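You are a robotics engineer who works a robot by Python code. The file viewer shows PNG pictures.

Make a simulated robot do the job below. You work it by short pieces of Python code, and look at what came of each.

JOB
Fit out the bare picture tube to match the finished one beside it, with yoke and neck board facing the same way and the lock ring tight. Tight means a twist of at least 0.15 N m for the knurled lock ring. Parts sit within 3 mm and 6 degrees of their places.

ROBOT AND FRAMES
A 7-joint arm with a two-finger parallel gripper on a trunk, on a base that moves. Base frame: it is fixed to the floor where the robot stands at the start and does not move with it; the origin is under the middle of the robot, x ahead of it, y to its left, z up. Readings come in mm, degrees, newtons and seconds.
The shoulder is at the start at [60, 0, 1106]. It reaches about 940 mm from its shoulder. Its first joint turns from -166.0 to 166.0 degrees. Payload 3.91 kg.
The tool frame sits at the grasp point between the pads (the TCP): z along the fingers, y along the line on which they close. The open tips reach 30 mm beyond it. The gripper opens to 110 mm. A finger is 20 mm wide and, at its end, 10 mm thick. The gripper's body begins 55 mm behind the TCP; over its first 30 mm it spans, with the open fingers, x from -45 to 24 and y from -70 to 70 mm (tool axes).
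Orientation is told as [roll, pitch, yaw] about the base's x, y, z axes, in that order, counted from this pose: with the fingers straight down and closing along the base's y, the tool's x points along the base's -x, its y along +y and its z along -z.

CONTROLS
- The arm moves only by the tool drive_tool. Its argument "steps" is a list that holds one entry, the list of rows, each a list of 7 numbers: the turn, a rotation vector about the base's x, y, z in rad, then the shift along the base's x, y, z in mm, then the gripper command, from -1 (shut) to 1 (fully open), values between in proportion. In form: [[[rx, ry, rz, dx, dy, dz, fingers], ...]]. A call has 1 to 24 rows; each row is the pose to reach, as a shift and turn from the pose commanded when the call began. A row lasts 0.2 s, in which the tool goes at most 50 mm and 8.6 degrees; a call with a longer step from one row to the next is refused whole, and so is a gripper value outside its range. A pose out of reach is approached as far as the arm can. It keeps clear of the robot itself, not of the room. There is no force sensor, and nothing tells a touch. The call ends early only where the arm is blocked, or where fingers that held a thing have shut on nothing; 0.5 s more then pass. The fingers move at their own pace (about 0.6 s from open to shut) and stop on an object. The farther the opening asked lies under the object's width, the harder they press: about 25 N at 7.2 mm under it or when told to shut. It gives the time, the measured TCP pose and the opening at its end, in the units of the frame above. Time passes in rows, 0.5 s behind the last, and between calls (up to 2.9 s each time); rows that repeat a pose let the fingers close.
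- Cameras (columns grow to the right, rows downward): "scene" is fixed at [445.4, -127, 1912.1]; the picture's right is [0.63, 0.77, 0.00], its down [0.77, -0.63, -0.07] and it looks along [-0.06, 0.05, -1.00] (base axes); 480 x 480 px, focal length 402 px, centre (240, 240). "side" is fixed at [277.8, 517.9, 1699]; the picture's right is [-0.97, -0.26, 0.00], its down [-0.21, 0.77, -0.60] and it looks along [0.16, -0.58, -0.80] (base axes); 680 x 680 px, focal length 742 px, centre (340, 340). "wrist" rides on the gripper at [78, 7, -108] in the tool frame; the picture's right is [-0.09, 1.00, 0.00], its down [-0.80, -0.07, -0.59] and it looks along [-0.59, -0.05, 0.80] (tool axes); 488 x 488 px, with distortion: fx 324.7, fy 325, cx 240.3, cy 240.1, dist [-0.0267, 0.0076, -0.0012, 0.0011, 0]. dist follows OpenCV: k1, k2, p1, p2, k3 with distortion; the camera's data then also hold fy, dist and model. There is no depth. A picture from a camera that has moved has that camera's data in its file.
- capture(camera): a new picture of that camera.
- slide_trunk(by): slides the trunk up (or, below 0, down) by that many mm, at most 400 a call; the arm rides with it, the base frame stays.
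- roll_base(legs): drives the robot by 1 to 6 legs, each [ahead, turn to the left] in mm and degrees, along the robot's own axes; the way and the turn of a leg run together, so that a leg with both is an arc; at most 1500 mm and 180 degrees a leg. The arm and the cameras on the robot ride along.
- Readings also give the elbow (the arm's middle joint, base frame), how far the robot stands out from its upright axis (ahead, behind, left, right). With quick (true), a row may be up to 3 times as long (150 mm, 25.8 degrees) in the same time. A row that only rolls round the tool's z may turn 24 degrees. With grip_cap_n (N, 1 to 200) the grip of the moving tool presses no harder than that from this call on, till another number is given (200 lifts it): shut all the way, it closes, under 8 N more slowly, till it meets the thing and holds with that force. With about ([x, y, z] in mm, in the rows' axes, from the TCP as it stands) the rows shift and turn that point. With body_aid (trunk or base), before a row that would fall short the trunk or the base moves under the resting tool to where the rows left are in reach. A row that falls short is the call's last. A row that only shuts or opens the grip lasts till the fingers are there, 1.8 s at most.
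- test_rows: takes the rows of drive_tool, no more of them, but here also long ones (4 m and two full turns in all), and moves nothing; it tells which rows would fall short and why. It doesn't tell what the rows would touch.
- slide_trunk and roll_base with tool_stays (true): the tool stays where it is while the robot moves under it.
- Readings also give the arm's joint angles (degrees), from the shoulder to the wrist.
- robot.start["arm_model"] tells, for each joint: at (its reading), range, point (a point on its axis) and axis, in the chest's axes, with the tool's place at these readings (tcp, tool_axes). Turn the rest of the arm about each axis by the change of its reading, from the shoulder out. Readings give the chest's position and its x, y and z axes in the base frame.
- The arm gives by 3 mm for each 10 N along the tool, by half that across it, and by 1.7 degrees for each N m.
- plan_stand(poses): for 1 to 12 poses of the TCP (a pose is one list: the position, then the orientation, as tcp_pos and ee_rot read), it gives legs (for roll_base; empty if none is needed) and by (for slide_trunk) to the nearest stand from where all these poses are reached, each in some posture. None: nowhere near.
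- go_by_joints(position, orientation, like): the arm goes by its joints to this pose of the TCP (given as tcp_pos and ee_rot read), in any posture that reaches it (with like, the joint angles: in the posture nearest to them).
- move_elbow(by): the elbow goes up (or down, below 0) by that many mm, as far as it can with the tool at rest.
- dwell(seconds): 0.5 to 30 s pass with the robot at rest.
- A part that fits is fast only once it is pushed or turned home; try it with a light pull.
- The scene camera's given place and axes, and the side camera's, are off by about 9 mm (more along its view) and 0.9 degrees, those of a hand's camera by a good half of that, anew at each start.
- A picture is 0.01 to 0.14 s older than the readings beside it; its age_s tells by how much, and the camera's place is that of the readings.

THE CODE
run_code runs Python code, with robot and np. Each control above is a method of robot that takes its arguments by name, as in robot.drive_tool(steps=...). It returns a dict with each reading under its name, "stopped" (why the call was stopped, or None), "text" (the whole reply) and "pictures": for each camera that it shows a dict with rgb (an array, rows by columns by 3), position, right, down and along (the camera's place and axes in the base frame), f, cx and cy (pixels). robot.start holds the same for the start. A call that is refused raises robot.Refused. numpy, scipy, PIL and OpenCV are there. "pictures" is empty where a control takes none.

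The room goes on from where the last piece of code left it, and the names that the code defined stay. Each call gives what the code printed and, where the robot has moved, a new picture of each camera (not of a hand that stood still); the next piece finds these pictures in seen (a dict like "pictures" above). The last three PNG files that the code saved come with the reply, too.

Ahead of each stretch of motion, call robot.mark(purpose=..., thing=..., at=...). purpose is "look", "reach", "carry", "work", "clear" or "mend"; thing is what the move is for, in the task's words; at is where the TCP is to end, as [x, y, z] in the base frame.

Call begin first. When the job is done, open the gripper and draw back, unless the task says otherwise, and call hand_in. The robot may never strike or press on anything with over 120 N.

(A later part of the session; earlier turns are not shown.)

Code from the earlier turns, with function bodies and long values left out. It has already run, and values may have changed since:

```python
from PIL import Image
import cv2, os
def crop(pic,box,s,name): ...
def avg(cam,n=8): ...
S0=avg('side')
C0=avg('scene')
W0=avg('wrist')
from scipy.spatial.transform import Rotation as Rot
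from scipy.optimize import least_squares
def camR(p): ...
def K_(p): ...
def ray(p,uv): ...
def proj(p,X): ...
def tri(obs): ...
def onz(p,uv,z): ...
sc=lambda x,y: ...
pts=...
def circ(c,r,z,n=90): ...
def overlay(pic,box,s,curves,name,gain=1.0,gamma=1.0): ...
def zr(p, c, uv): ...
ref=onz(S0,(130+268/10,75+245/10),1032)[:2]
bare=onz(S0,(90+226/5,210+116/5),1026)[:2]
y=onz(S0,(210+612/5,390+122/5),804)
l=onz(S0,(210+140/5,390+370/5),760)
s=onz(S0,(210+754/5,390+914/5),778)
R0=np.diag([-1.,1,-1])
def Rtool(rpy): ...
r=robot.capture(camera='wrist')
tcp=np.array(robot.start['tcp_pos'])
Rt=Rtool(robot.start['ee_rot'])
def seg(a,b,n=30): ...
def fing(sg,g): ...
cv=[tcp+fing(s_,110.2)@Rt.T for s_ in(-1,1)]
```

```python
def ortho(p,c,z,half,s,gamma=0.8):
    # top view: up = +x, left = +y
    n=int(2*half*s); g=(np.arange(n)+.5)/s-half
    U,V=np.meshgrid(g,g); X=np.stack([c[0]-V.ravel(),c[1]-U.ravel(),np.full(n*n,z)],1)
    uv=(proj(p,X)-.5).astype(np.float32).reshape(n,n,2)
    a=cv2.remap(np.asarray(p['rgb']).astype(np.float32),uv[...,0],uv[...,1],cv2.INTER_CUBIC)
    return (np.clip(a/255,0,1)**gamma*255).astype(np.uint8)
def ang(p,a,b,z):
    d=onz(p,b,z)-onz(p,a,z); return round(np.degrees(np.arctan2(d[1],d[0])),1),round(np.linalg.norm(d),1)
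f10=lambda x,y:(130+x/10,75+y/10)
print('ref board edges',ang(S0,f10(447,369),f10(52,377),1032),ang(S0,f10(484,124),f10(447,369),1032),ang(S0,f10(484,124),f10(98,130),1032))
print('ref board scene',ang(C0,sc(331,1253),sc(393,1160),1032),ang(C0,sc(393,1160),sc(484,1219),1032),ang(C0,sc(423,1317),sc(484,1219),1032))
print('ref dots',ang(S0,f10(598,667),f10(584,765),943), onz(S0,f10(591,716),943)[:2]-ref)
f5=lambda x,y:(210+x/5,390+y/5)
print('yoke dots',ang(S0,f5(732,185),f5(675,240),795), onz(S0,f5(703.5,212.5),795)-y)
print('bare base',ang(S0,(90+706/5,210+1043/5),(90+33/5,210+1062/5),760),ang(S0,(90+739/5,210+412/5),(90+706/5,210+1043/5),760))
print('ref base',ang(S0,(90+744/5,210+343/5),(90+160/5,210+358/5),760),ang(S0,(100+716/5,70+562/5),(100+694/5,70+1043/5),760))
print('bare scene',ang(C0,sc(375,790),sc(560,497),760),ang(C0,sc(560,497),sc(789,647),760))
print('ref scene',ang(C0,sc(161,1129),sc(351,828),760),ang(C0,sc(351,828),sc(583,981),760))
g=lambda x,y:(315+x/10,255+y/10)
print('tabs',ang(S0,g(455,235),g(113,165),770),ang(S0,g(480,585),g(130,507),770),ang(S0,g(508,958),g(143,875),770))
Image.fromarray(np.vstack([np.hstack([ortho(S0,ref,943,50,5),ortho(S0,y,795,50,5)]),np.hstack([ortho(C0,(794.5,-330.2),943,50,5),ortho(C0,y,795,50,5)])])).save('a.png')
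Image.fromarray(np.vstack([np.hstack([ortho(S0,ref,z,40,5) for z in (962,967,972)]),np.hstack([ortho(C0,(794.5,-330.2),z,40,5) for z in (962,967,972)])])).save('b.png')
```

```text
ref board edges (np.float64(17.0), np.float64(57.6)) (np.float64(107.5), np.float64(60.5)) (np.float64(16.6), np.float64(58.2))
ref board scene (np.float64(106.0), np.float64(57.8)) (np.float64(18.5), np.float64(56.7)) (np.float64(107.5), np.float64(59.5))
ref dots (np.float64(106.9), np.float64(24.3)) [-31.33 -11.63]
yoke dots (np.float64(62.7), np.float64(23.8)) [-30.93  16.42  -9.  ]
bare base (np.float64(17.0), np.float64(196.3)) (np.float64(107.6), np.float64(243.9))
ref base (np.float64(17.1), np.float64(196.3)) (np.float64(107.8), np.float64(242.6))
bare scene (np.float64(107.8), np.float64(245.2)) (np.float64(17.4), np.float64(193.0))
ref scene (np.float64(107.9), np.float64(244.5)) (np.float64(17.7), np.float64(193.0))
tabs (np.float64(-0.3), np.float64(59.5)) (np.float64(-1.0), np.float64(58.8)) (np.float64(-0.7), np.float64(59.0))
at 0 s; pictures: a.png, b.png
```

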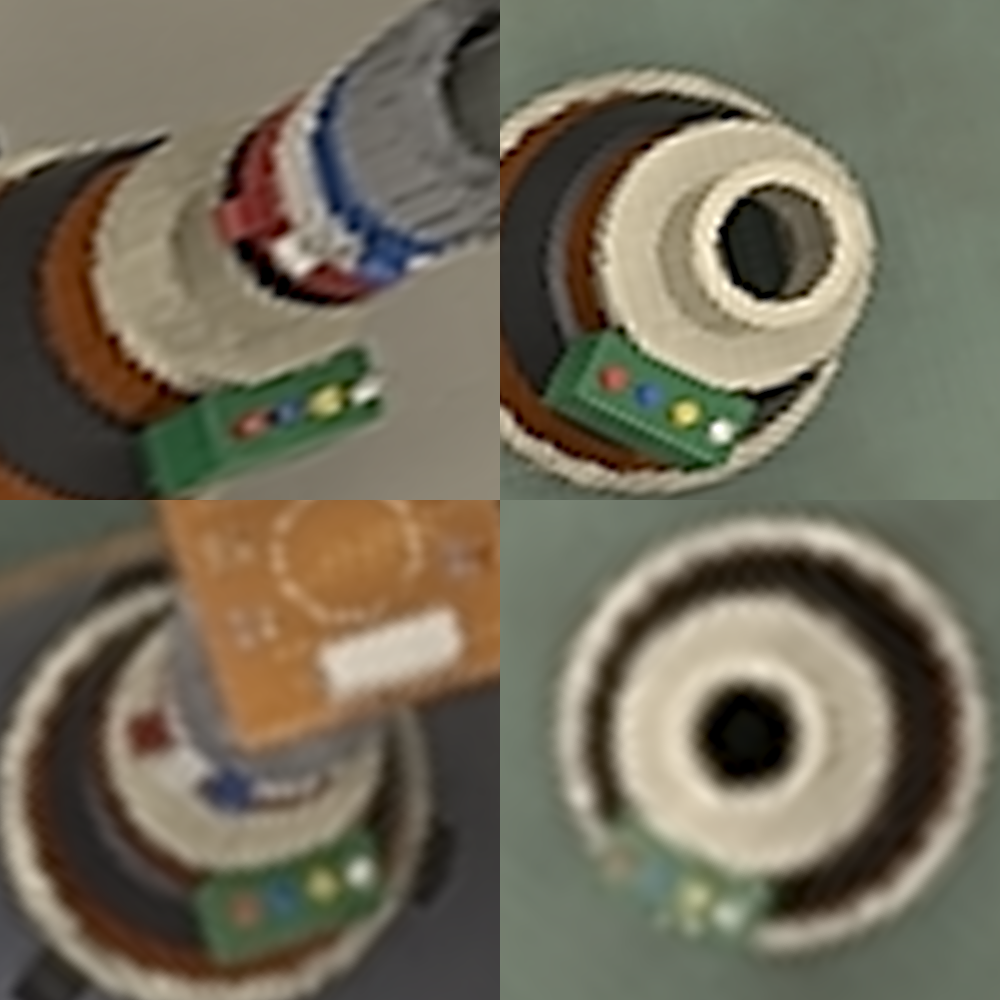

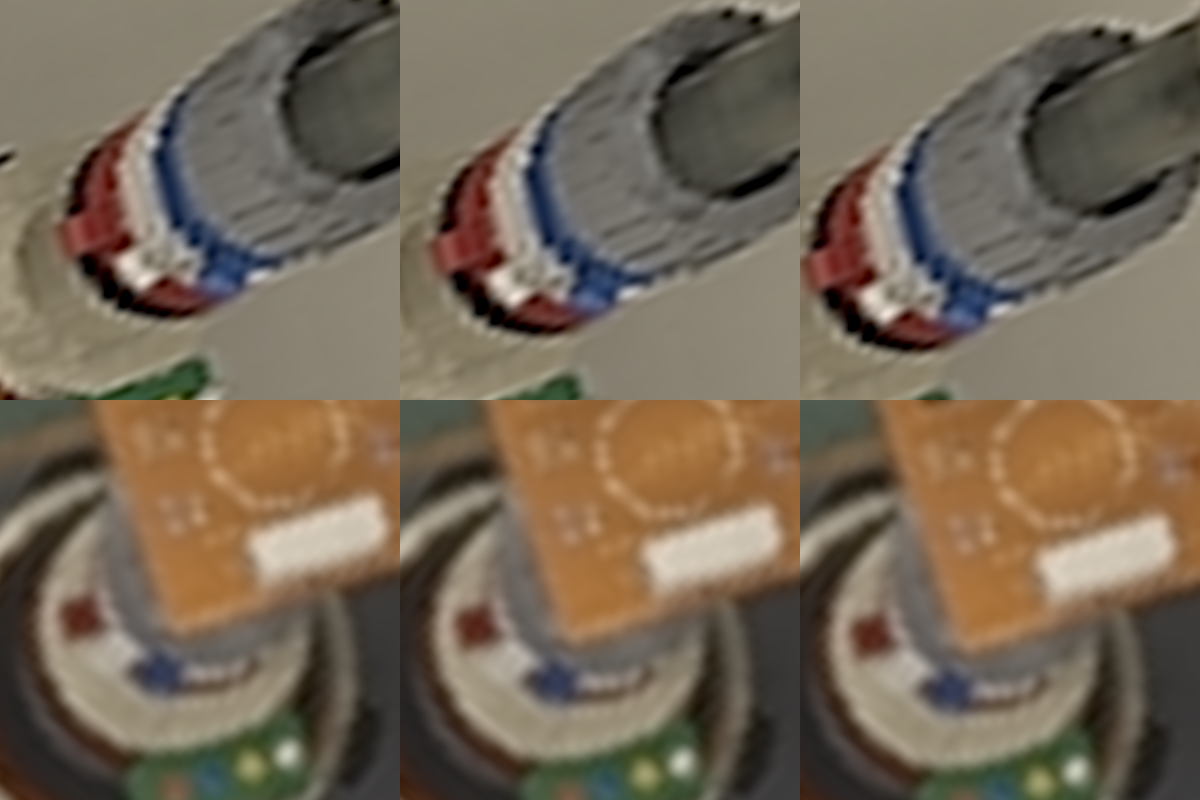

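```python
from scipy.interpolate import CubicSpline, PchipInterpolator
CMD=dict(p=np.array([231.3,-341.3,1187.0]),R=Rot.identity(),g=110.)
LOG=[]
def gcmd(w): return float(np.clip(w/55.-1,-1,1))
def Ry(yaw,pitch=0,roll=0): return Rot.from_euler('xyz',[roll,pitch,yaw],degrees=True)
def cyaw(): return CMD.get('yaw',0.)
def mkrows(poses):
    return [[*map(float,(R*CMD['R'].inv()).as_rotvec()),*map(float,np.array(p)-CMD['p']),gcmd(g)] for p,R,g in poses]
def run(poses,**kw):
    r=robot.drive_tool(steps=[mkrows(poses)],**kw)
    CMD['p']=np.array(poses[-1][0],float);CMD['R']=poses[-1][1];CMD['g']=poses[-1][2]
    LOG.append(dict(p=CMD['p'].copy(),R=CMD['R'],r={k:v for k,v in r.items() if k!='pictures'}))
    print('t',r['time'],'cmd',CMD['p'],'meas-cmd',np.array(r['tcp_pos'])-CMD['p'],'rot',r['ee_rot'],'gap',r['finger_gap'],'stopped',r['stopped'],'\n  j',r['joint angles'],'chest',r['chest position'])
    if r['stopped']: print(r['text'])
    return r
def plan(wps,yaw=None,g=None,v=45,w=8,n=None,grange=(0,1),yrange=(0,1)):
    P_=np.array([CMD['p']]+[np.array(q,float) for q in wps]); d=np.r_[0,np.cumsum(np.maximum(np.linalg.norm(np.diff(P_,axis=0),axis=1),1e-3))]
    sp=PchipInterpolator(d/d[-1],P_); u=np.linspace(0,1,400); Q=sp(u); L=np.r_[0,np.cumsum(np.linalg.norm(np.diff(Q,axis=0),axis=1)+1e-9)]
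    y0=cyaw(); y1=y0 if yaw is None else yaw; g0=CMD['g']; g1=g0 if g is None else g
    for N in range(n or 2,25):
        k=np.arange(N)+.5; a=min(N/2,3); vel=np.minimum(1,np.minimum(k/a,(N-k)/a)); s=np.cumsum(vel)/vel.sum()
        sy=np.clip((s-yrange[0])/(yrange[1]-yrange[0]),0,1)
        if np.diff(np.r_[0,s]).max()*L[-1]<=v and np.diff(np.r_[0,sy]).max()*abs(y1-y0)<=w: break
    sg=np.clip((s-grange[0])/(grange[1]-grange[0]),0,1)
    return [(sp(np.interp(si*L[-1],L,u)),Ry(y0+(y1-y0)*a),g0+(g1-g0)*b) for si,a,b in zip(s,sy,sg)],y1
def move(wps,yaw=None,g=None,kw={},**k):
    ps,y1=plan(wps,yaw,g,**k); r=run(ps,**kw); CMD['yaw']=y1; return r
SH=[dict(p=CMD['p'].copy(),R=CMD['R'],r=robot.start,w=W0,s=S0,c=C0)]
def shot():
    SH.append(dict(p=CMD['p'].copy(),R=CMD['R'],r=LOG[-1]['r'],w=avg('wrist',4),s=avg('side',4),c=avg('scene',2))); print('shot',len(SH)-1); return SH[-1]
t=robot.test_rows(steps=[mkrows([([385,-110,1010],Ry(-15),85),([430,-3,885],Ry(-27.3),60),([430,-3,826],Ry(-27.3),60),([480,-10,1050],Ry(-10),60),([708,-68,1120],Ry(17.4),60),([708,-68,975],Ry(17.4),60),([708,-68,1090],Ry(17.4),60),([338,195,900],Ry(17.4),60),([338,195,795],Ry(17.4),60)])]); print(t['text'])
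robot.mark(purpose='reach',thing='yoke',at=[430,-3,827])
r=move([[385,-110,1010]],yaw=-15,g=85); print(r['text']); shot();
```

```text
every row is in reach
t 2.6 cmd [ 385. -110. 1010.] meas-cmd [-0.2  0.9 -1.1] rot [0.0, 0.2, -14.9] gap 86.9 stopped None 
  j [-36.1, 19.3, -61.8, 133.2, 26.6, 40.6, -30.2] chest [0.9, -0.2, 1106.8]
time: 2.6
tcp_pos: [384.8, -109.1, 1008.9]
ee_rot: [0.0, 0.2, -14.9]
finger_gap: 86.9
joint angles: [-36.1, 19.3, -61.8, 133.2, 26.6, 40.6, -30.2]
elbow: [194.2, 56.4, 1456.5]
joints allow a turn about the tool's z of: [250.0, -160.0]
trunk travel left (down, up): [-551.0, 59.0]
robot x, y, heading: [-0.8, 2.8, 0.0]
stands out: [445.0, 250.0, 258.0, 258.0]
chest position: [0.9, -0.2, 1106.8]
chest axes: [[1.0, 0.0, -0.0001], [0.0, 1.0, -0.0001], [0.0001, 0.0001, 1.0]]
shot 1
at 3 s; pictures: scene, wrist, side
```

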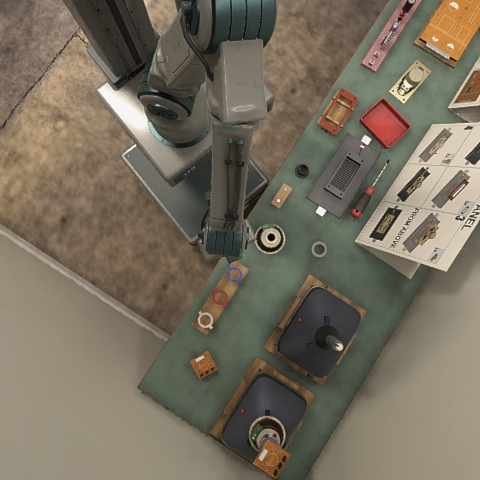

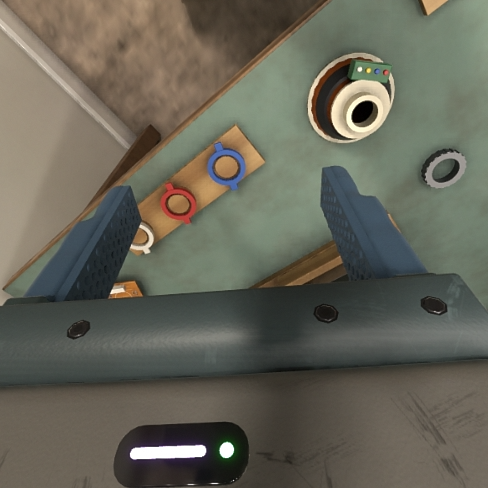

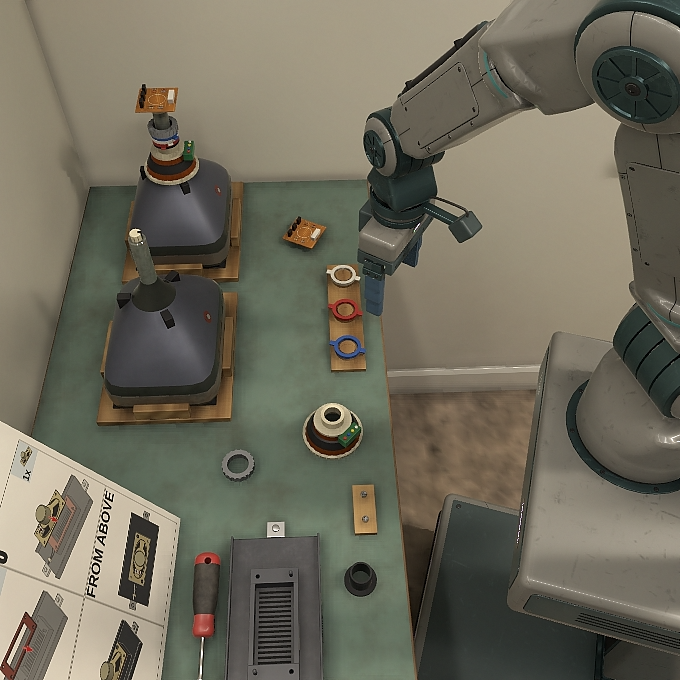

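```python
print(tri([(S0,pts['yoke_top'][0]),(C0,pts['yoke_top'][1]),(SH[1]['w'],(364,113))]))
r=move([[420,-25,930],[429,-4,875]],yaw=-27.3,g=56); shot();
for s in SH:
    Rt=Rtool(s['r']['ee_rot']); print(Rt.T@(s['w']['position']-s['r']['tcp_pos']), (s['R'].as_matrix()@R0).T@(s['w']['position']-s['p']), np.degrees(Rot.from_matrix(camR(s['w'])@camR(W0).T).as_euler('xyz')))
```

```text
(array([430.08,  -3.4 , 804.83]), [0.8, 2.1, 2.1])
t 4.7 cmd [429.  -4. 875.] meas-cmd [ 0.6  0.5 -0.8] rot [0.1, 0.1, -27.1] gap 56.7 stopped None 
  j [-32.5, 39.5, -38.2, 131.4, 58.0, 27.9, -26.4] chest [0.8, -0.2, 1106.3]
shot 2
[  78.2    9.1 -108.1] [  78.5    8.7 -107.8] [0. 0. 0.]
[  78.09    7.78 -107.43] [  78.15    8.46 -106.6 ] [ -0.     0.15 -14.93]
[  79.24    8.04 -107.55] [  78.78    8.29 -106.9 ] [  0.08   0.05 -27.14]
at 5 s; pictures: scene, wrist, side
```

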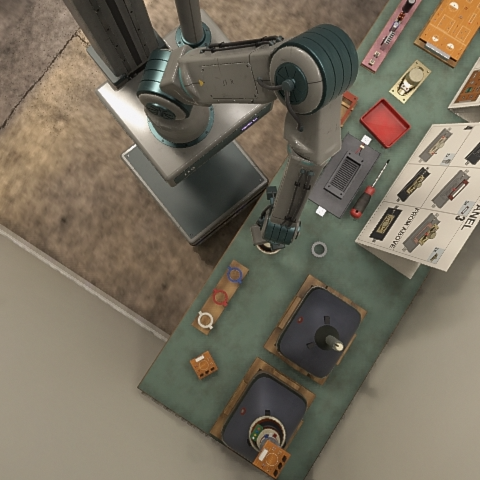

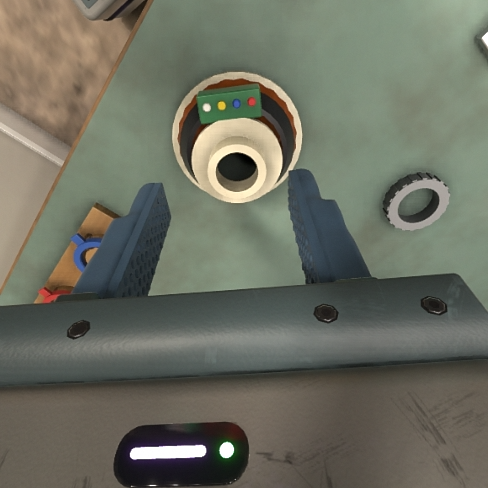

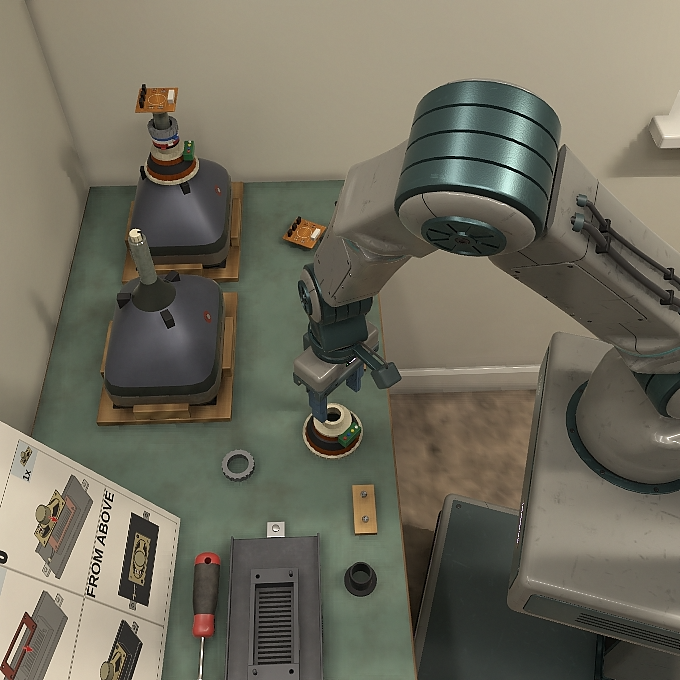

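```python
def tiles(items,h=10,s=12,cols=5,gamma=.75,name='a.png'):
    T=[]
    for p,uv in items:
        n=2*h*s; g=(np.arange(n)+.5)/s-h; U,V=np.meshgrid(g+uv[0]-.5,g+uv[1]-.5)
        a=cv2.remap(np.asarray(p['rgb']).astype(np.float32),U.astype(np.float32),V.astype(np.float32),cv2.INTER_CUBIC)
        a=(np.clip(a/255,0,1)**gamma*255).astype(np.uint8); cv2.drawMarker(a,(n//2,n//2),(255,0,255),cv2.MARKER_CROSS,s,1); a[0]=255;a[:,0]=255
        cv2.putText(a,str(len(T)),(3,14),0,.5,(255,255,0),1); T.append(a)
    while len(T)%cols: T.append(T[0]*0)
    Image.fromarray(np.vstack([np.hstack(T[i:i+cols]) for i in range(0,len(T),cols)])).save(name)
W1,W2=SH[1]['w'],SH[2]['w']
overlay(W2,(130,60,330,230),5,[],'a.png',gamma=.8)
overlay(SH[2]['s'],(280,310,410,470),6,[],'b.png',gamma=.7)
tiles([(S0,(560,105)),(SH[1]['s'],(375,303)),(SH[1]['s'],(410,257)),(C0,(97,228))],h=20,s=12,cols=2,name='c.png')
```

```text
at 5 s; pictures: a.png, b.png, c.png
```

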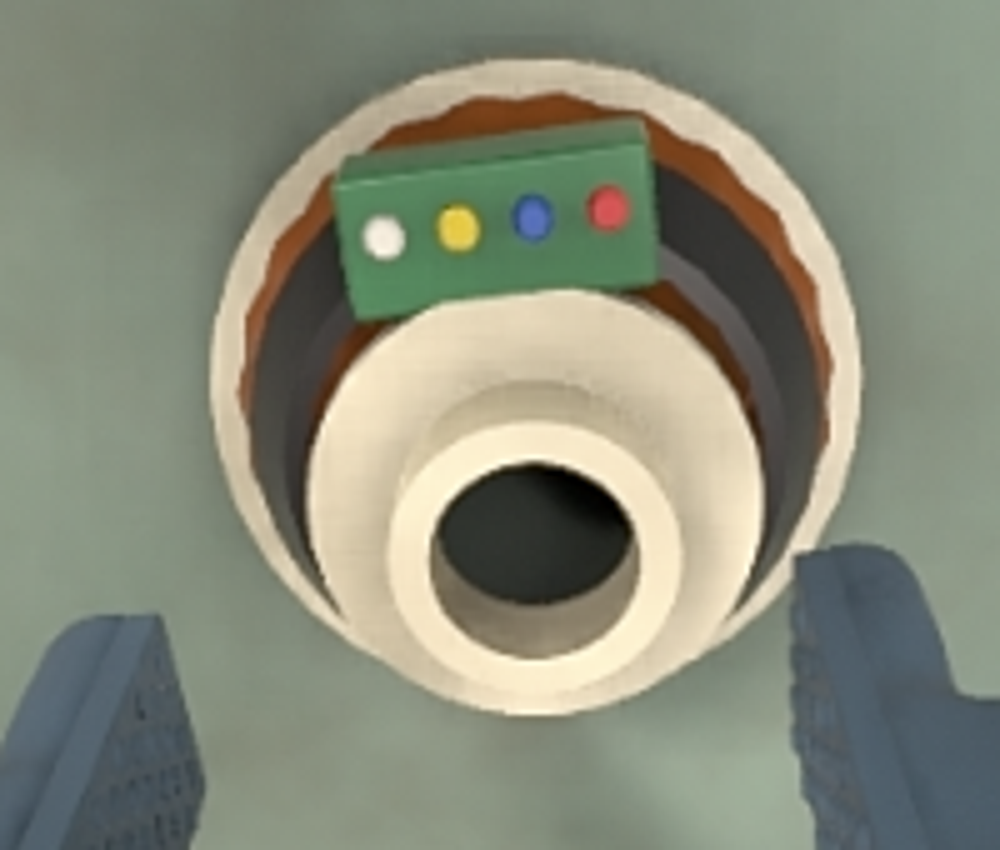

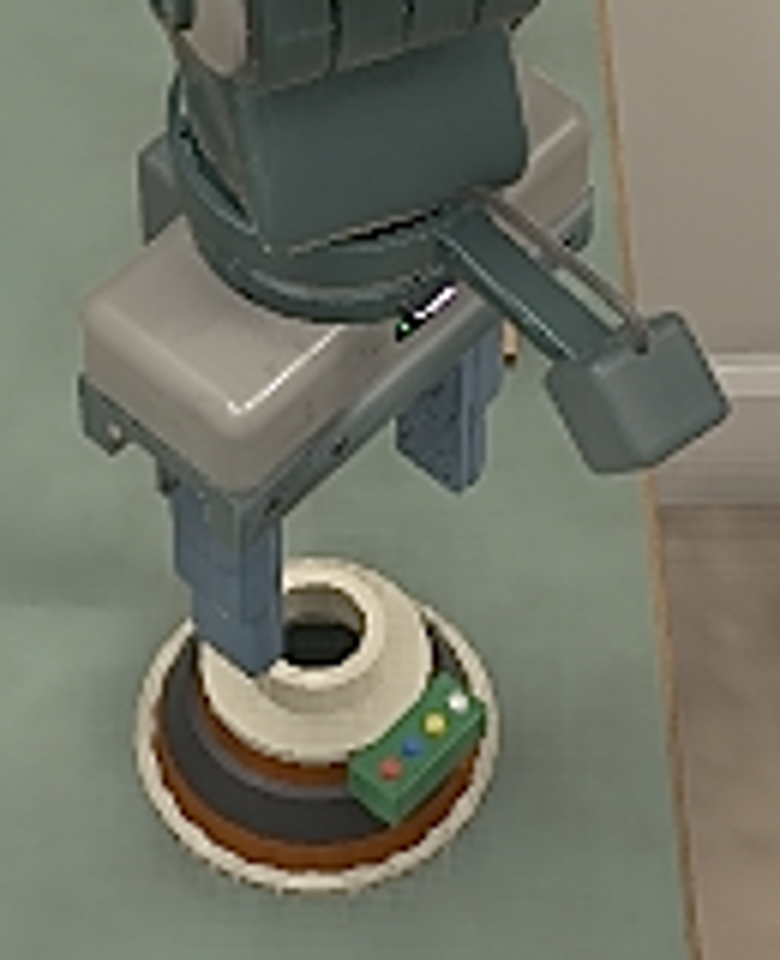

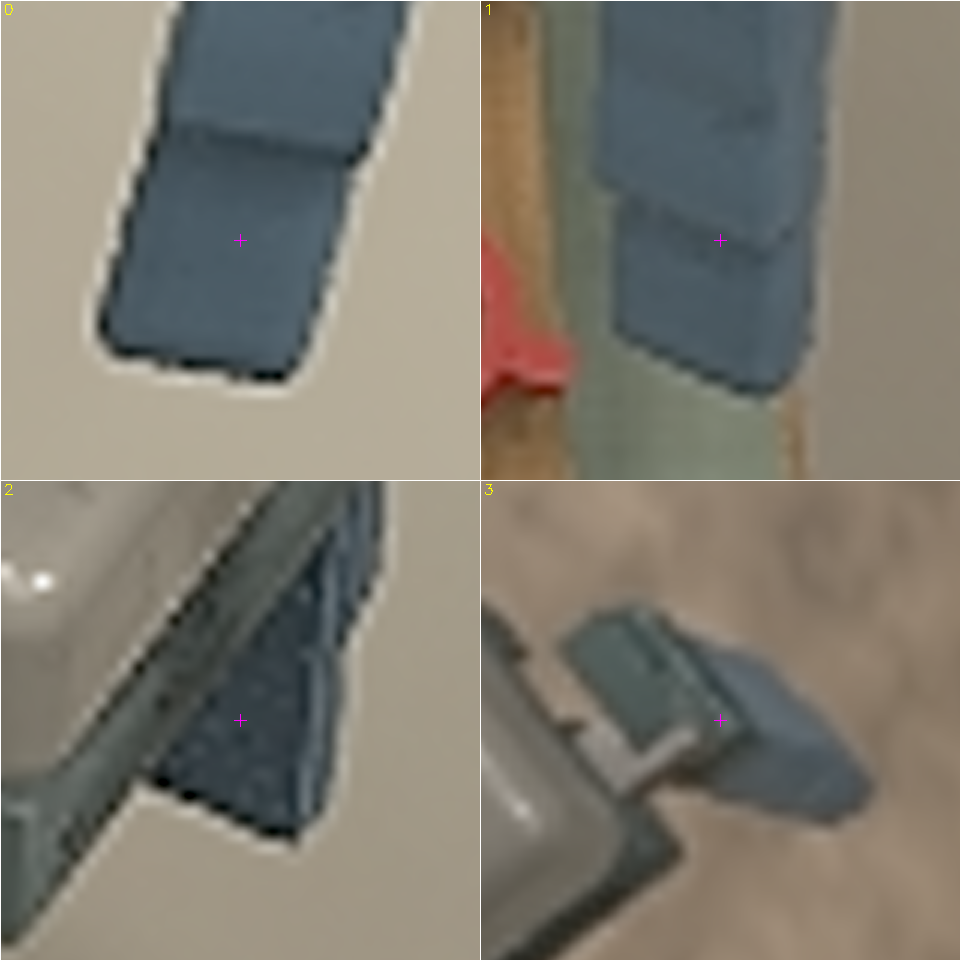

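```python
from scipy.ndimage import map_coordinates, gaussian_filter1d
RCN=R0.T@camR(W0); TCN=np.array([78.4,7.5,-107.7])
def toolpose(s):
    R=camR(s['w'])@RCN.T; return np.array(s['w']['position'])-R@TCN,R
PAR={'w':np.zeros(6),'s':np.zeros(6),'c':np.zeros(6),'fing':np.array([10.,0,30.])}
PRI={'w':(np.zeros(6),np.array([3,3,3,.5,.5,.5])),'s':(np.zeros(6),np.array([7,7,7,.7,.7,.7])),'c':(np.zeros(6),np.array([7,7,9,.7,.7,.7])),'fing':(np.array([10.,0,30.]),np.array([.5,.3,.4]))}
def rv(x): return cv2.Rodrigues(np.radians(np.array(x,float)))[0]
def tp(i,par=None):
    par=par or PAR; s=SH[i]
    if 'tp' not in s: s['tp']=toolpose(s)
    p,R=s['tp']; d=par.get('shot%d'%(i%len(SH)))
    return (p,R) if d is None else (p+d[:3],rv(d[3:])@R)
RS_={'s':camR(S0),'c':camR(C0)}
def cam(i,k,par=None):
    par=par or PAR; q=dict(SH[i][k]); d=par[k]
    if k=='w':
        p,R=tp(i,par); q['position']=p+R@(TCN+d[:3]); M=R@rv(d[3:])@RCN
    else:
        q['position']=q['position']+d[:3]; M=rv(d[3:])@RS_[k]
    q['right'],q['down'],q['along']=M.T; return q
def rays(p,uv):
    x=cv2.undistortPoints(np.array(uv,float)[:,None],K_(p),np.array(p.get('dist',np.zeros(5)),float))[:,0]
    return np.c_[x,np.ones(len(x))]@np.array([p['right'],p['down'],p['along']])
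def edges(p,X,srch=2.5,closed=True,thr=6,sign=0):
    uv=proj(p,X); t=np.gradient(uv,axis=0); t/=np.linalg.norm(t,axis=1)[:,None]; n=np.c_[t[:,1],-t[:,0]]
    if closed and np.mean(np.sum(n*(uv-uv.mean(0)),1))<0: n=-n
    k=np.arange(-srch-1,srch+1.01,.1); Q=uv[:,None]+n[:,None]*k[None,:,None]
    I=np.stack([map_coordinates(p['rgb'][...,c].astype(float),[Q[...,1]-.5,Q[...,0]-.5],order=1,mode='nearest') for c in range(3)],-1)
    D=gaussian_filter1d(I,5,axis=1,order=1)*10; G=np.linalg.norm(D,axis=2)
    if sign: G=G*(np.sign(D.sum(2))==sign)
    G=G[:,10:-10]; j=G.argmax(1); ok=(j>0)&(j<G.shape[1]-1)&(G.max(1)>thr)
    return (uv+n*k[10:-10][j][:,None])[ok]
def arc(c,r,z,a0=0,a1=360,n=48):
    t=np.radians(np.linspace(a0,a1,n,endpoint=False)); return np.stack([c[0]+r*np.cos(t),c[1]+r*np.sin(t),np.full(n,z)],1)
def cres(p,uv,c,r,z):
    d=rays(p,uv); o=p['position']; t=(z-o[2])/d[:,2]; X=o[:2]+d[:,:2]*t[:,None]
    return (np.linalg.norm(X-c[:2],axis=1)-r)*p['f']/t
def fitc(p,c,r,z,srch=2.5,arcs=((0,360),),fixr=False,sign=0):
    x=np.array([c[0],c[1],r])
    for sr in (srch,1.5,1.2):
        uv=np.vstack([edges(p,arc(x,x[2],z,a,b,max(6,int((b-a)/7.5))),sr,sign=sign) for a,b in arcs])
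        x=least_squares(lambda v:np.r_[cres(p,uv,v,v[2],z),(v[2]-r)*(30 if fixr else .3)],x,loss='soft_l1',f_scale=.2).x
    e=cres(p,uv,x,x[2],z); ok=abs(e)<.5
    return x,uv[ok],np.std(e[ok])
OBS=[]
def addc(obj,cn,i,k,uv=None,**kw):
    p=cam(i,k); r,z=PAR[obj+'.'+cn]; c=PAR[obj] if uv is None else onz(p,uv,z)
    x,e,sd=fitc(p,c,r,z,**kw); OBS.append(('c',i%len(SH),k,obj,cn,e)); print(obj,cn,i,k,x,len(e),round(sd,2))
def addp(name,i,k,uv,sg=.4): OBS.append(('p',i%len(SH),k,name,np.array(uv,float),sg))
def addf(i,k,sx,sy,uv,sg=.5): OBS.append(('f',i%len(SH),k,(sx,sy),np.array(uv,float),sg))
TIES=[]
def resid(par,verbose=False):
    out=[];cc={}
    for o in OBS:
        if (o[1],o[2]) not in cc: cc[o[1],o[2]]=cam(o[1],o[2],par)
        p=cc[o[1],o[2]]
        if o[0]=='p': e0=proj(p,par[o[3]])[0]-o[4]; e=e0/o[5]
        elif o[0]=='f':
            t,R=tp(o[1],par); f=par['fing']; e0=proj(p,t+R@[o[3][0]*f[0],o[3][1]*(SH[o[1]]['r']['finger_gap']/2+f[1]),f[2]])[0]-o[4]; e=e0/o[5]
        else:
            r,z=par[o[3]+'.'+o[4]]; e=cres(p,o[5],par[o[3]],r,z); m=e.mean(); e0=np.array([m,e.std()]); e=np.r_[(e-m)/.6,m/.25]
        if verbose: print(o[:4],o[4] if o[0]=='c' else '',e0)
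        out.append(e)
    for k,(m,s) in PRI.items(): out.append((par[k]-m)/s)
    for f in TIES: out.append(np.atleast_1d(f(par)))
    return np.concatenate(out)
def solve(verbose=True):
    global SD
    for o in OBS:
        k='shot%d'%o[1]
        if (o[2]=='w' or o[0]=='f') and k not in PAR: PAR[k]=np.zeros(6); PRI[k]=(np.zeros(6),np.array([.3,.3,.3,.05,.05,.05]))
        if o[0]=='p' and o[3] not in PAR: PAR[o[3]]=tri([(cam(q[1],q[2]),q[4]) for q in OBS if q[0]=='p' and q[3]==o[3]])[0]
    ks=list(PAR); ix=np.cumsum([0]+[len(PAR[k]) for k in ks]); un=lambda x:{k:x[ix[i]:ix[i+1]] for i,k in enumerate(ks)}
    s=least_squares(lambda x:resid(un(x)),np.concatenate([PAR[k] for k in ks]),loss='soft_l1',f_scale=2,max_nfev=15,x_scale='jac')
    PAR.update(un(s.x)); SD=un(np.sqrt(np.diag(np.linalg.pinv(s.jac.T@s.jac)))); resid(PAR,verbose)
    for k in ks: print(k,PAR[k],'+-',SD[k])
def obj(name,xy,**cs):
    PAR[name]=np.array(xy,float)
    for k,v in cs.items(): PAR[name+'.'+k]=np.array(v,float)
obj('yoke',[430,-3.4],bore=(12,804.5),disc=(27,792.5),rim=(44,753))
obj('lock',[543,85],bore=(15,762)); obj('white',[493,-291],out=(21,772)); obj('red',[470,-219],out=(21,772)); obj('blue',[447,-148],out=(21,772))
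for n in ('white','red','blue'): PAR[n+'.bore']=np.array([14.7,772.])
ini={'yoke':[(0,'s',pts['yoke_top'][0]),(0,'c',pts['yoke_top'][1]),(0,'w',(452.7,184)),(1,'w',(364,113)),(2,'w',(237,172))],
'lock':[(0,'s',pts['lock'][0]),(0,'c',pts['lock'][1]),(0,'w',(472,222.3)),(1,'w',(446,170)),(2,'w',(418.5,204.5))],
'white':[(0,'s',pts['white'][0]),(0,'c',pts['white'][1]),(0,'w',(278.7,220))],
'red':[(0,'s',pts['red'][0]),(0,'c',pts['red'][1]),(0,'w',(317.7,205.7)),(1,'w',(178.5,204))],
'blue':[(0,'s',pts['blue'][0]),(0,'c',pts['blue'][1]),(1,'w',(226.7,167))]}
tiles([(SH[i][k],uv) for n in ini for i,k,uv in ini[n]],h=24,s=5,cols=5,name='a.png')
FO=[(0,'w',1,-1,(106.7,188.2)),(0,'w',-1,-1,(119.5,221.8)),(0,'w',1,1,(348.2,165.2)),(0,'w',-1,1,(344.3,202)),
(1,'w',1,-1,(130.5,186)),(1,'w',-1,-1,(141,219.5)),(1,'w',1,1,(322.5,167.8)),(1,'w',-1,1,(320.5,204)),
(2,'w',1,-1,(162,182.8)),(2,'w',-1,-1,(171.2,217)),(2,'w',1,1,(289,170.8)),(2,'w',-1,1,(288.6,206.5)),
(1,'s',1,-1,(414.7,267.2)),(2,'s',1,-1,(356.7,392.2)),(2,'s',-1,-1,(346.2,384.8))]
tiles([(SH[i][k],uv) for i,k,a,b,uv in FO],h=8,s=14,cols=4,name='b.png')
```

```text
at 5 s; pictures: a.png, b.png
```

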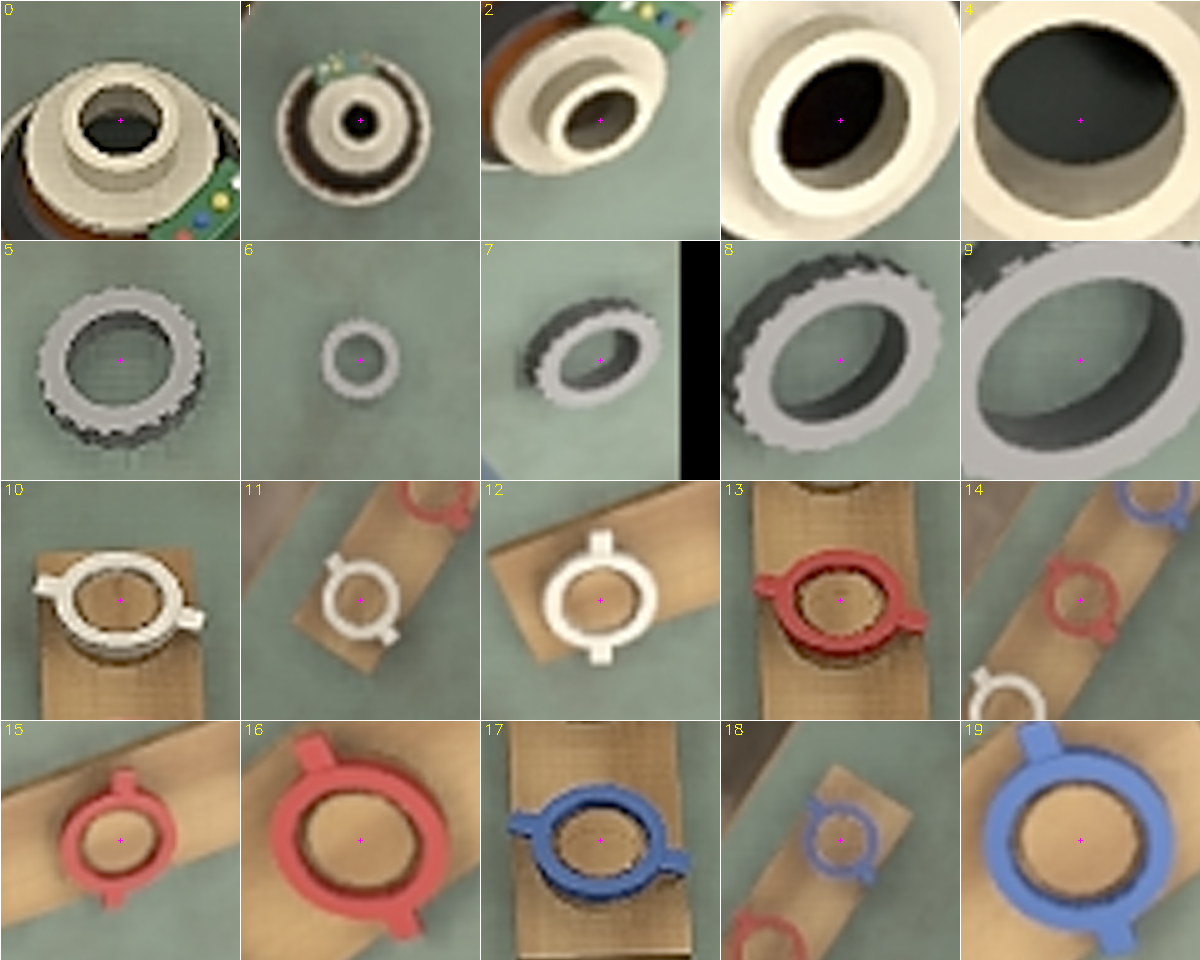

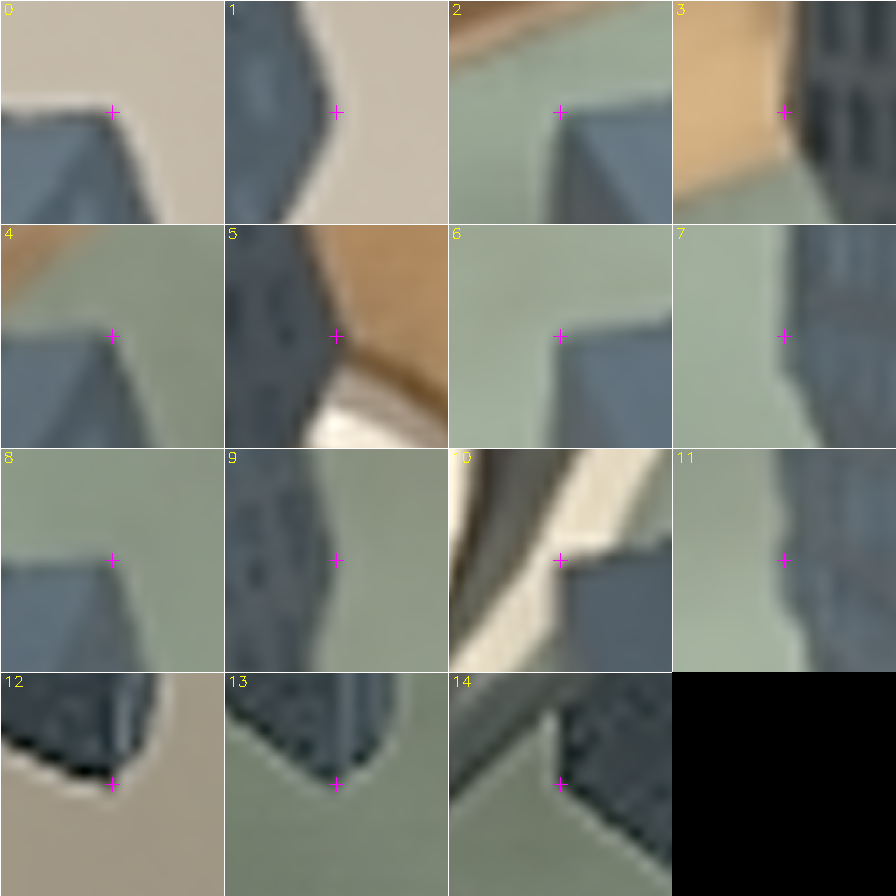

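```python
import time; t0=time.time()
OBS.clear()
for n in ini:
    for i,k,uv in ini[n]:
        if n in('red','blue') and k!='w': addc(n,'bore',i,k,uv,srch=1.2) if k=='c' else None
        else: addc(n,'bore',i,k,uv,sign=1,srch=2)
for j,(i,k,a,b,uv) in enumerate(FO):
    if j in (3,7,11): uv=(uv[0],uv[1]+1)
    addf(i,k,a,b,uv,np.array([.4,.4 if a>0 or k=='s' else 1.5]))
for n in ('board','tip','refboard','anode','refanode','screw1','screw2','sleeve_top'):
    addp('p_'+n,0,'s',pts[n][0]); addp('p_'+n,0,'c',pts[n][1])
addp('p_board',0,'w',(200+163/4,130+520/4))
for n,a,b,c in [('dw',(732,185),(384,238),(829,124)),('dr',(675,240),(608,209),(897,152))]:
    addp(n,0,'s',f5(*a)); addp(n,2,'w',(130+b[0]/5,60+b[1]/5)); addp(n,0,'w',(320+c[0]/6,140+c[1]/6))
TIES[:]=[lambda p:np.array([p['white.bore']-p['red.bore'],p['blue.bore']-p['red.bore']]).ravel()/.1]
for k in ['yoke.disc','yoke.rim','white.out','red.out','blue.out']: PAR.pop(k,None)
solve(); print(time.time()-t0)
```

```text
yoke bore 0 s [429.62  -4.47  11.81] 48 0.17
yoke bore 0 c [432.85  -4.94  10.68] 48 0.1
yoke bore 0 w [428.84   0.88  11.79] 48 0.13
yoke bore 1 w [430.09  -1.31  12.06] 48 0.11
yoke bore 2 w [430.94  -5.47  12.48] 48 0.11
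lock bore 0 s [543.56  83.2   15.11] 48 0.17
lock bore 0 c [545.91  84.11  15.04] 48 0.11
lock bore 0 w [541.85  93.16  15.08] 48 0.11
lock bore 1 w [544.08  91.6   15.37] 48 0.11
lock bore 2 w [546.77  89.41  15.72] 48 0.13
white bore 0 s [ 490.62 -291.3    15.46] 47 0.18
white bore 0 c [ 494.98 -292.84   15.17] 48 0.11
white bore 0 w [ 497.13 -288.71   15.79] 48 0.15
red bore 0 c [ 472.   -221.46   14.3 ] 43 0.2
red bore 0 w [ 472.05 -216.61   16.33] 48 0.14
red bore 1 w [ 473.7  -221.15   15.98] 47 0.16
blue bore 0 c [ 448.53 -148.86   14.37] 42 0.23
blue bore 1 w [ 449.12 -148.32   15.96] 47 0.17
('c', 0, 's', 'yoke') bore [-0.03  0.2 ]
('c', 0, 'c', 'yoke') bore [-0.43  0.14]
('c', 0, 'w', 'yoke') bore [-0.11  0.14]
('c', 1, 'w', 'yoke') bore [-0.05  0.12]
('c', 2, 'w', 'yoke') bore [0.15 0.16]
('c', 0, 's', 'lock') bore [0.01 0.19]
('c', 0, 'c', 'lock') bore [-0.03  0.16]
('c', 0, 'w', 'lock') bore [-0.09  0.14]
('c', 1, 'w', 'lock') bore [-0.03  0.12]
('c', 2, 'w', 'lock') bore [0.05 0.15]
('c', 0, 's', 'white') bore [-0.05  0.18]
('c', 0, 'c', 'white') bore [-0.15  0.15]
('c', 0, 'w', 'white') bore [0.05 0.17]
('c', 0, 'c', 'red') bore [-0.47  0.2 ]
('c', 0, 'w', 'red') bore [0.35 0.19]
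('c', 1, 'w', 'red') bore [0.11 0.19]
('c', 0, 'c', 'blue') bore [-0.41  0.3 ]
('c', 1, 'w', 'blue') bore [0.12 0.18]
('f', 0, 'w', (1, -1))  [-0.76 -0.12]
('f', 0, 'w', (-1, -1))  [-0.31  1.28]
('f', 0, 'w', (1, 1))  [-0.29  0.49]
('f', 0, 'w', (-1, 1))  [-0.35  0.8 ]
('f', 1, 'w', (1, -1))  [-1.17 -0.14]
('f', 1, 'w', (-1, -1))  [-0.   1.7]
('f', 1, 'w', (1, 1))  [0.   0.17]
('f', 1, 'w', (-1, 1))  [-0.08  0.8 ]
('f', 2, 'w', (1, -1))  [-1.92  0.15]
('f', 2, 'w', (-1, -1))  [-1.56  1.72]
('f', 2, 'w', (1, 1))  [0.81 0.13]
('f', 2, 'w', (-1, 1))  [1.52 0.89]
('f', 1, 's', (1, -1))  [-1.24  0.07]
('f', 2, 's', (1, -1))  [-0.4   0.08]
('f', 2, 's', (-1, -1))  [-0.68 -0.85]
('p', 0, 's', 'p_board')  [ 0.03 -0.07]
('p', 0, 'c', 'p_board')  [-0.07  0.23]
('p', 0, 's', 'p_tip')  [-0.34 -0.03]
('p', 0, 'c', 'p_tip')  [-0.59 -0.26]
('p', 0, 's', 'p_refboard')  [-0.65 -0.04]
('p', 0, 'c', 'p_refboard')  [-1.07 -0.37]
('p', 0, 's', 'p_anode')  [-0.06  0.01]
('p', 0, 'c', 'p_anode')  [-0.11 -0.04]
('p', 0, 's', 'p_refanode')  [-0.2   0.01]
('p', 0, 'c', 'p_refanode')  [-0.29 -0.14]
('p', 0, 's', 'p_screw1')  [0.07 0.01]
('p', 0, 'c', 'p_screw1')  [0.11 0.11]
('p', 0, 's', 'p_screw2')  [0.12 0.01]
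('p', 0, 'c', 'p_screw2')  [0.2  0.17]
('p', 0, 's', 'p_sleeve_top')  [0.06 0.01]
('p', 0, 'c', 'p_sleeve_top')  [0.11 0.1 ]
('p', 0, 'w', 'p_board')  [ 0.23 -0.16]
('p', 0, 's', 'dw')  [ 0.14 -0.13]
('p', 2, 'w', 'dw')  [ 0.14 -0.04]
('p', 0, 'w', 'dw')  [-0.08  0.07]
('p', 0, 's', 'dr')  [0.22 0.13]
('p', 2, 'w', 'dr')  [0.08 0.02]
('p', 0, 'w', 'dr')  [-0.02  0.18]
w [-2.53  6.1   3.95 -0.2   0.    0.55] +- [0.73 0.5  3.16 0.15 0.15 0.1 ]
s [-0.49  1.5   0.58 -0.02  0.09  0.51] +- [3.5  3.19 3.93 0.17 0.19 0.13]
c [-0.63  1.88 -3.08  0.14 -0.02  0.21] +- [5.01 4.76 3.6  0.24 0.26 0.14]
fing [10.14  2.43 36.71] +- [0.18 0.41 3.32]
yoke [431.84  -0.8 ] +- [0.81 1.18]
yoke.bore [ 11.82 807.03] +- [0.12 3.54]
lock [544.29  88.48] +- [1.05 1.43]
lock.bore [ 15.04 765.71] +- [0.14 3.7 ]
white [ 495.52 -287.41] +- [1.11 1.09]
red [ 472.06 -216.19] +- [0.99 1.1 ]
blue [ 448.96 -144.62] +- [0.91 1.11]
white.bore [ 15.52 773.33] +- [0.18 3.64]
red.bore [ 15.53 773.34] +- [0.17 3.64]
blue.bore [ 15.53 773.34] +- [0.18 3.64]
shot0 [-0.19 -1.16 -0.12 -0.07  0.09 -0.29] +- [0.31 0.9  0.31 0.06 0.07 0.11]
shot1 [-0.65 -2.24 -1.25 -0.06  0.07 -0.24] +- [0.4  0.92 0.77 0.06 0.06 0.1 ]
shot2 [-0.86 -1.56 -1.68 -0.09  0.02 -0.14] +- [0.53 1.15 1.02 0.08 0.05 0.09]
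p_board [ 589.04 -369.31  768.03] +- [1.52 1.4  4.  ]
p_tip [ 710.29  -63.38 1026.09] +- [1.8  1.82 3.82]
p_refboard [ 796.37 -324.2  1031.54] +- [1.92 2.08 3.95]
p_anode [645.1  -85.09 852.58] +- [1.4  1.61 3.96]
p_refanode [ 730.7  -345.39  852.03] +- [1.74 1.92 4.22]
p_screw1 [363.26  86.81 768.98] +- [0.99 1.58 4.12]
p_screw2 [351.83 121.41 770.64] +- [1.   1.62 4.16]
p_sleeve_top [338.61 197.61 783.  ] +- [1.05 1.7  4.18]
dw [395.91   3.47 796.05] +- [0.82 1.2  3.62]
dr [406.45  24.91 795.76] +- [0.84 1.22 3.64]
2.450021743774414
at 5 s; pictures: none, as the robot has not moved
```

```python
def resid(par,verbose=False):
    out=[];cc={}
    for o in OBS:
        if (o[1],o[2]) not in cc: cc[o[1],o[2]]=cam(o[1],o[2],par)
        p=cc[o[1],o[2]]
        if o[0]=='p': e0=proj(p,par[o[3]])[0]-o[4]; e=e0/o[5]
        elif o[0]=='t':
            t,R=tp(o[1],par); e0=proj(p,t+R@par[o[3]])[0]-o[4]; e=e0/o[5]
        elif o[0]=='f':
            t,R=tp(o[1],par); f=par['fing']; e0=proj(p,t+R@[o[3][0]*f[0],o[3][1]*(par['gap%d'%o[1]][0]/2+f[1]),f[2]])[0]-o[4]; e=e0/o[5]
        else:
            r,z=par[o[3]+'.'+o[4]]; e=cres(p,o[5],par[o[3]],r,z); m=e.mean(); e0=np.array([m,e.std()]); e=np.r_[(e-m)/.6,m/.25]
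        if verbose and (verbose>1 or abs(e).max()>1.2): print(o[:4],o[4] if o[0]=='c' else '',e0)
        out.append(e)
    for k,(m,s) in PRI.items(): out.append((par[k]-m)/s)
    for f in TIES: out.append(np.atleast_1d(f(par)))
    return np.concatenate(out)
def solve(verbose=1,show=None):
    global SD
    for o in OBS:
        k='shot%d'%o[1]
        if (o[2]=='w' or o[0] in 'ft') and k not in PAR: PAR[k]=np.zeros(6); PRI[k]=(np.zeros(6),np.array([.4,.4,.4,.07,.07,.07]))
        k='gap%d'%o[1]
        if o[0]=='f' and k not in PAR: PAR[k]=np.array([SH[o[1]]['r']['finger_gap']]); PRI[k]=(PAR[k].copy(),.3 if o[1]==0 else 3.)
        if o[0]=='p' and o[3] not in PAR: PAR[o[3]]=tri([(cam(q[1],q[2]),q[4]) for q in OBS if q[0]=='p' and q[3]==o[3]])[0]
    ks=list(PAR); ix=np.cumsum([0]+[len(PAR[k]) for k in ks]); un=lambda x:{k:x[ix[i]:ix[i+1]] for i,k in enumerate(ks)}
    s=least_squares(lambda x:resid(un(x)),np.concatenate([PAR[k] for k in ks]),max_nfev=8,x_scale='jac')
    PAR.update(un(s.x)); SD=un(np.sqrt(np.diag(np.linalg.pinv(s.jac.T@s.jac)))); resid(PAR,verbose); print('cost',s.cost)
    for k in ks:
        if show is None or any(k==a or (len(a)>1 and k.startswith(a)) for a in show): print(k,PAR[k],'+-',SD[k])
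solve()
```

```text
('c', 0, 'c', 'yoke') bore [-0.43  0.11]
('c', 0, 'c', 'red') bore [-0.47  0.22]
('c', 0, 'w', 'red') bore [0.34 0.15]
('c', 0, 'c', 'blue') bore [-0.41  0.25]
cost 48.95999899894121
w [-5.49  5.97  2.9  -0.03 -0.16  0.69] +- [0.49 0.26 0.83 0.09 0.1  0.07]
s [ 2.68  3.79  2.44 -0.19  0.12  0.58] +- [2.73 2.22 2.41 0.13 0.14 0.1 ]
c [-4.9  -1.06 -1.04  0.29 -0.42  0.28] +- [4.63 4.43 1.92 0.22 0.24 0.11]
fing [ 9.44  0.07 29.96] +- [0.14 0.27 0.4 ]
yoke [435.36  -1.1 ] +- [0.47 0.38]
yoke.bore [ 11.8  810.22] +- [0.11 0.96]
lock [547.71  88.14] +- [0.66 0.48]
lock.bore [ 15.03 768.9 ] +- [0.14 1.14]
white [ 499.11 -286.98] +- [0.71 0.52]
red [ 475.48 -215.78] +- [0.6 0.5]
blue [ 452.31 -144.42] +- [0.54 0.45]
white.bore [ 15.47 778.39] +- [0.17 1.  ]
red.bore [ 15.48 778.38] +- [0.16 0.99]
blue.bore [ 15.47 778.39] +- [0.16 1.  ]
shot0 [ 0.09  0.11 -0.    0.01 -0.01  0.  ] +- [0.29 0.29 0.29 0.04 0.05 0.04]
shot1 [-0.2  -0.4   0.04 -0.02  0.   -0.02] +- [0.23 0.23 0.26 0.04 0.04 0.04]
shot2 [ 0.12  0.28 -0.04  0.01  0.01  0.01] +- [0.26 0.27 0.28 0.05 0.05 0.04]
p_board [ 592.51 -368.34  773.66] +- [1.1  0.92 1.66]
p_tip [ 713.71  -63.05 1029.12] +- [1.35 1.34 1.87]
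p_refboard [ 799.71 -323.45 1035.78] +- [1.28 1.58 1.89]
p_anode [648.5  -84.94 856.21] +- [1.04 1.14 1.93]
p_refanode [ 734.18 -344.8   856.77] +- [1.24 1.52 2.14]
p_screw1 [366.56  86.41 772.37] +- [0.7  0.98 2.26]
p_screw2 [355.08 120.98 773.89] +- [0.7  0.97 2.3 ]
p_sleeve_top [341.75 197.16 785.97] +- [0.73 0.95 2.38]
dw [399.51   3.1  799.07] +- [0.49 0.46 1.22]
dr [410.03  24.53 798.78] +- [0.52 0.44 1.25]
gap0 [110.22] +- [0.29]
gap1 [87.69] +- [0.36]
gap2 [57.62] +- [0.37]
at 5 s; pictures: none, as the robot has not moved
```

```python
def fitrz(views,c,r,z,srch=2.5,fixr=False):
    x=np.array([r,z],float)
    for sr in (srch,1.5,1.2):
        E=[(p,np.vstack([edges(p,arc(c,x[0],x[1],a,b,max(6,int((b-a)/5))),sr,thr=3) for a,b in arcs])) for p,arcs in views]
        s=least_squares(lambda v:np.concatenate([cres(p,uv,np.array(c),v[0],v[1]) for p,uv in E]+[[(v[0]-r)*(30 if fixr else .01)]]),x,loss='soft_l1',f_scale=.2); x=s.x
    return x,round(float(np.median(abs(s.fun))),2)
Y=PAR['yoke']; A=[(0,360)]
w2,w1,s0,c0=cam(2,'w'),cam(1,'w'),cam(0,'s'),cam(0,'c')
print('collar',fitrz([(w2,A),(w1,A)],Y,16.3,810))
print('collar foot',fitrz([(w2,[(110,200)]),(w1,[(170,260)])],Y,16.3,798,fixr=True))
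print('disc',fitrz([(w2,A),(w1,A)],Y,27,798))
print('rim',fitrz([(w2,[(30,270)]),(w1,[(180,330)]),(s0,[(0,200)])],Y,44,760))
refc=PAR['p_refboard'][:2]; tip=PAR['p_tip']
print('ref rim',fitrz([(s0,[(40,180)])],refc,44,906,fixr=True), 'loose',fitrz([(s0,[(40,180)])],Y,44,760,fixr=True))
print('ref disc',fitrz([(s0,[(70,160)])],refc,27,943,fixr=True),'loose',fitrz([(s0,[(40,120)])],Y,27,797,fixr=True))
overlay(w2,(130,60,330,230),5,[circ(Y,16.3,810),circ(Y,16.3,798),circ(Y,27,798),circ(Y,44,759),circ(Y,11.8,795)],'a.png')
overlay(s0,(130,75,210,195),10,[circ(refc,23,991),circ(refc,16.3,945),circ(refc,27,945),circ(refc,44,906)],'b.png')
overlay(s0,(110,215,190,335),10,[circ(tip,7.5,tip[2]),circ(tip,11.25,1017),circ(tip,11.25,942),circ(tip,30,909),circ(tip,44,904)],'c.png',gamma=0.7)
```

```text
collar (array([ 16.44, 810.1 ]), 0.1)
collar foot (array([ 16.3 , 796.66]), 0.12)
disc (array([ 27.01, 796.91]), 0.14)
rim (array([ 43.82, 763.32]), 0.11)
ref rim (array([ 44.  , 908.27]), 0.22) loose (array([ 44.  , 763.96]), 0.11)
ref disc (array([ 27. , 942.8]), 0.15) loose (array([ 27. , 795.8]), 0.1)
at 5 s; pictures: a.png, b.png, c.png
```

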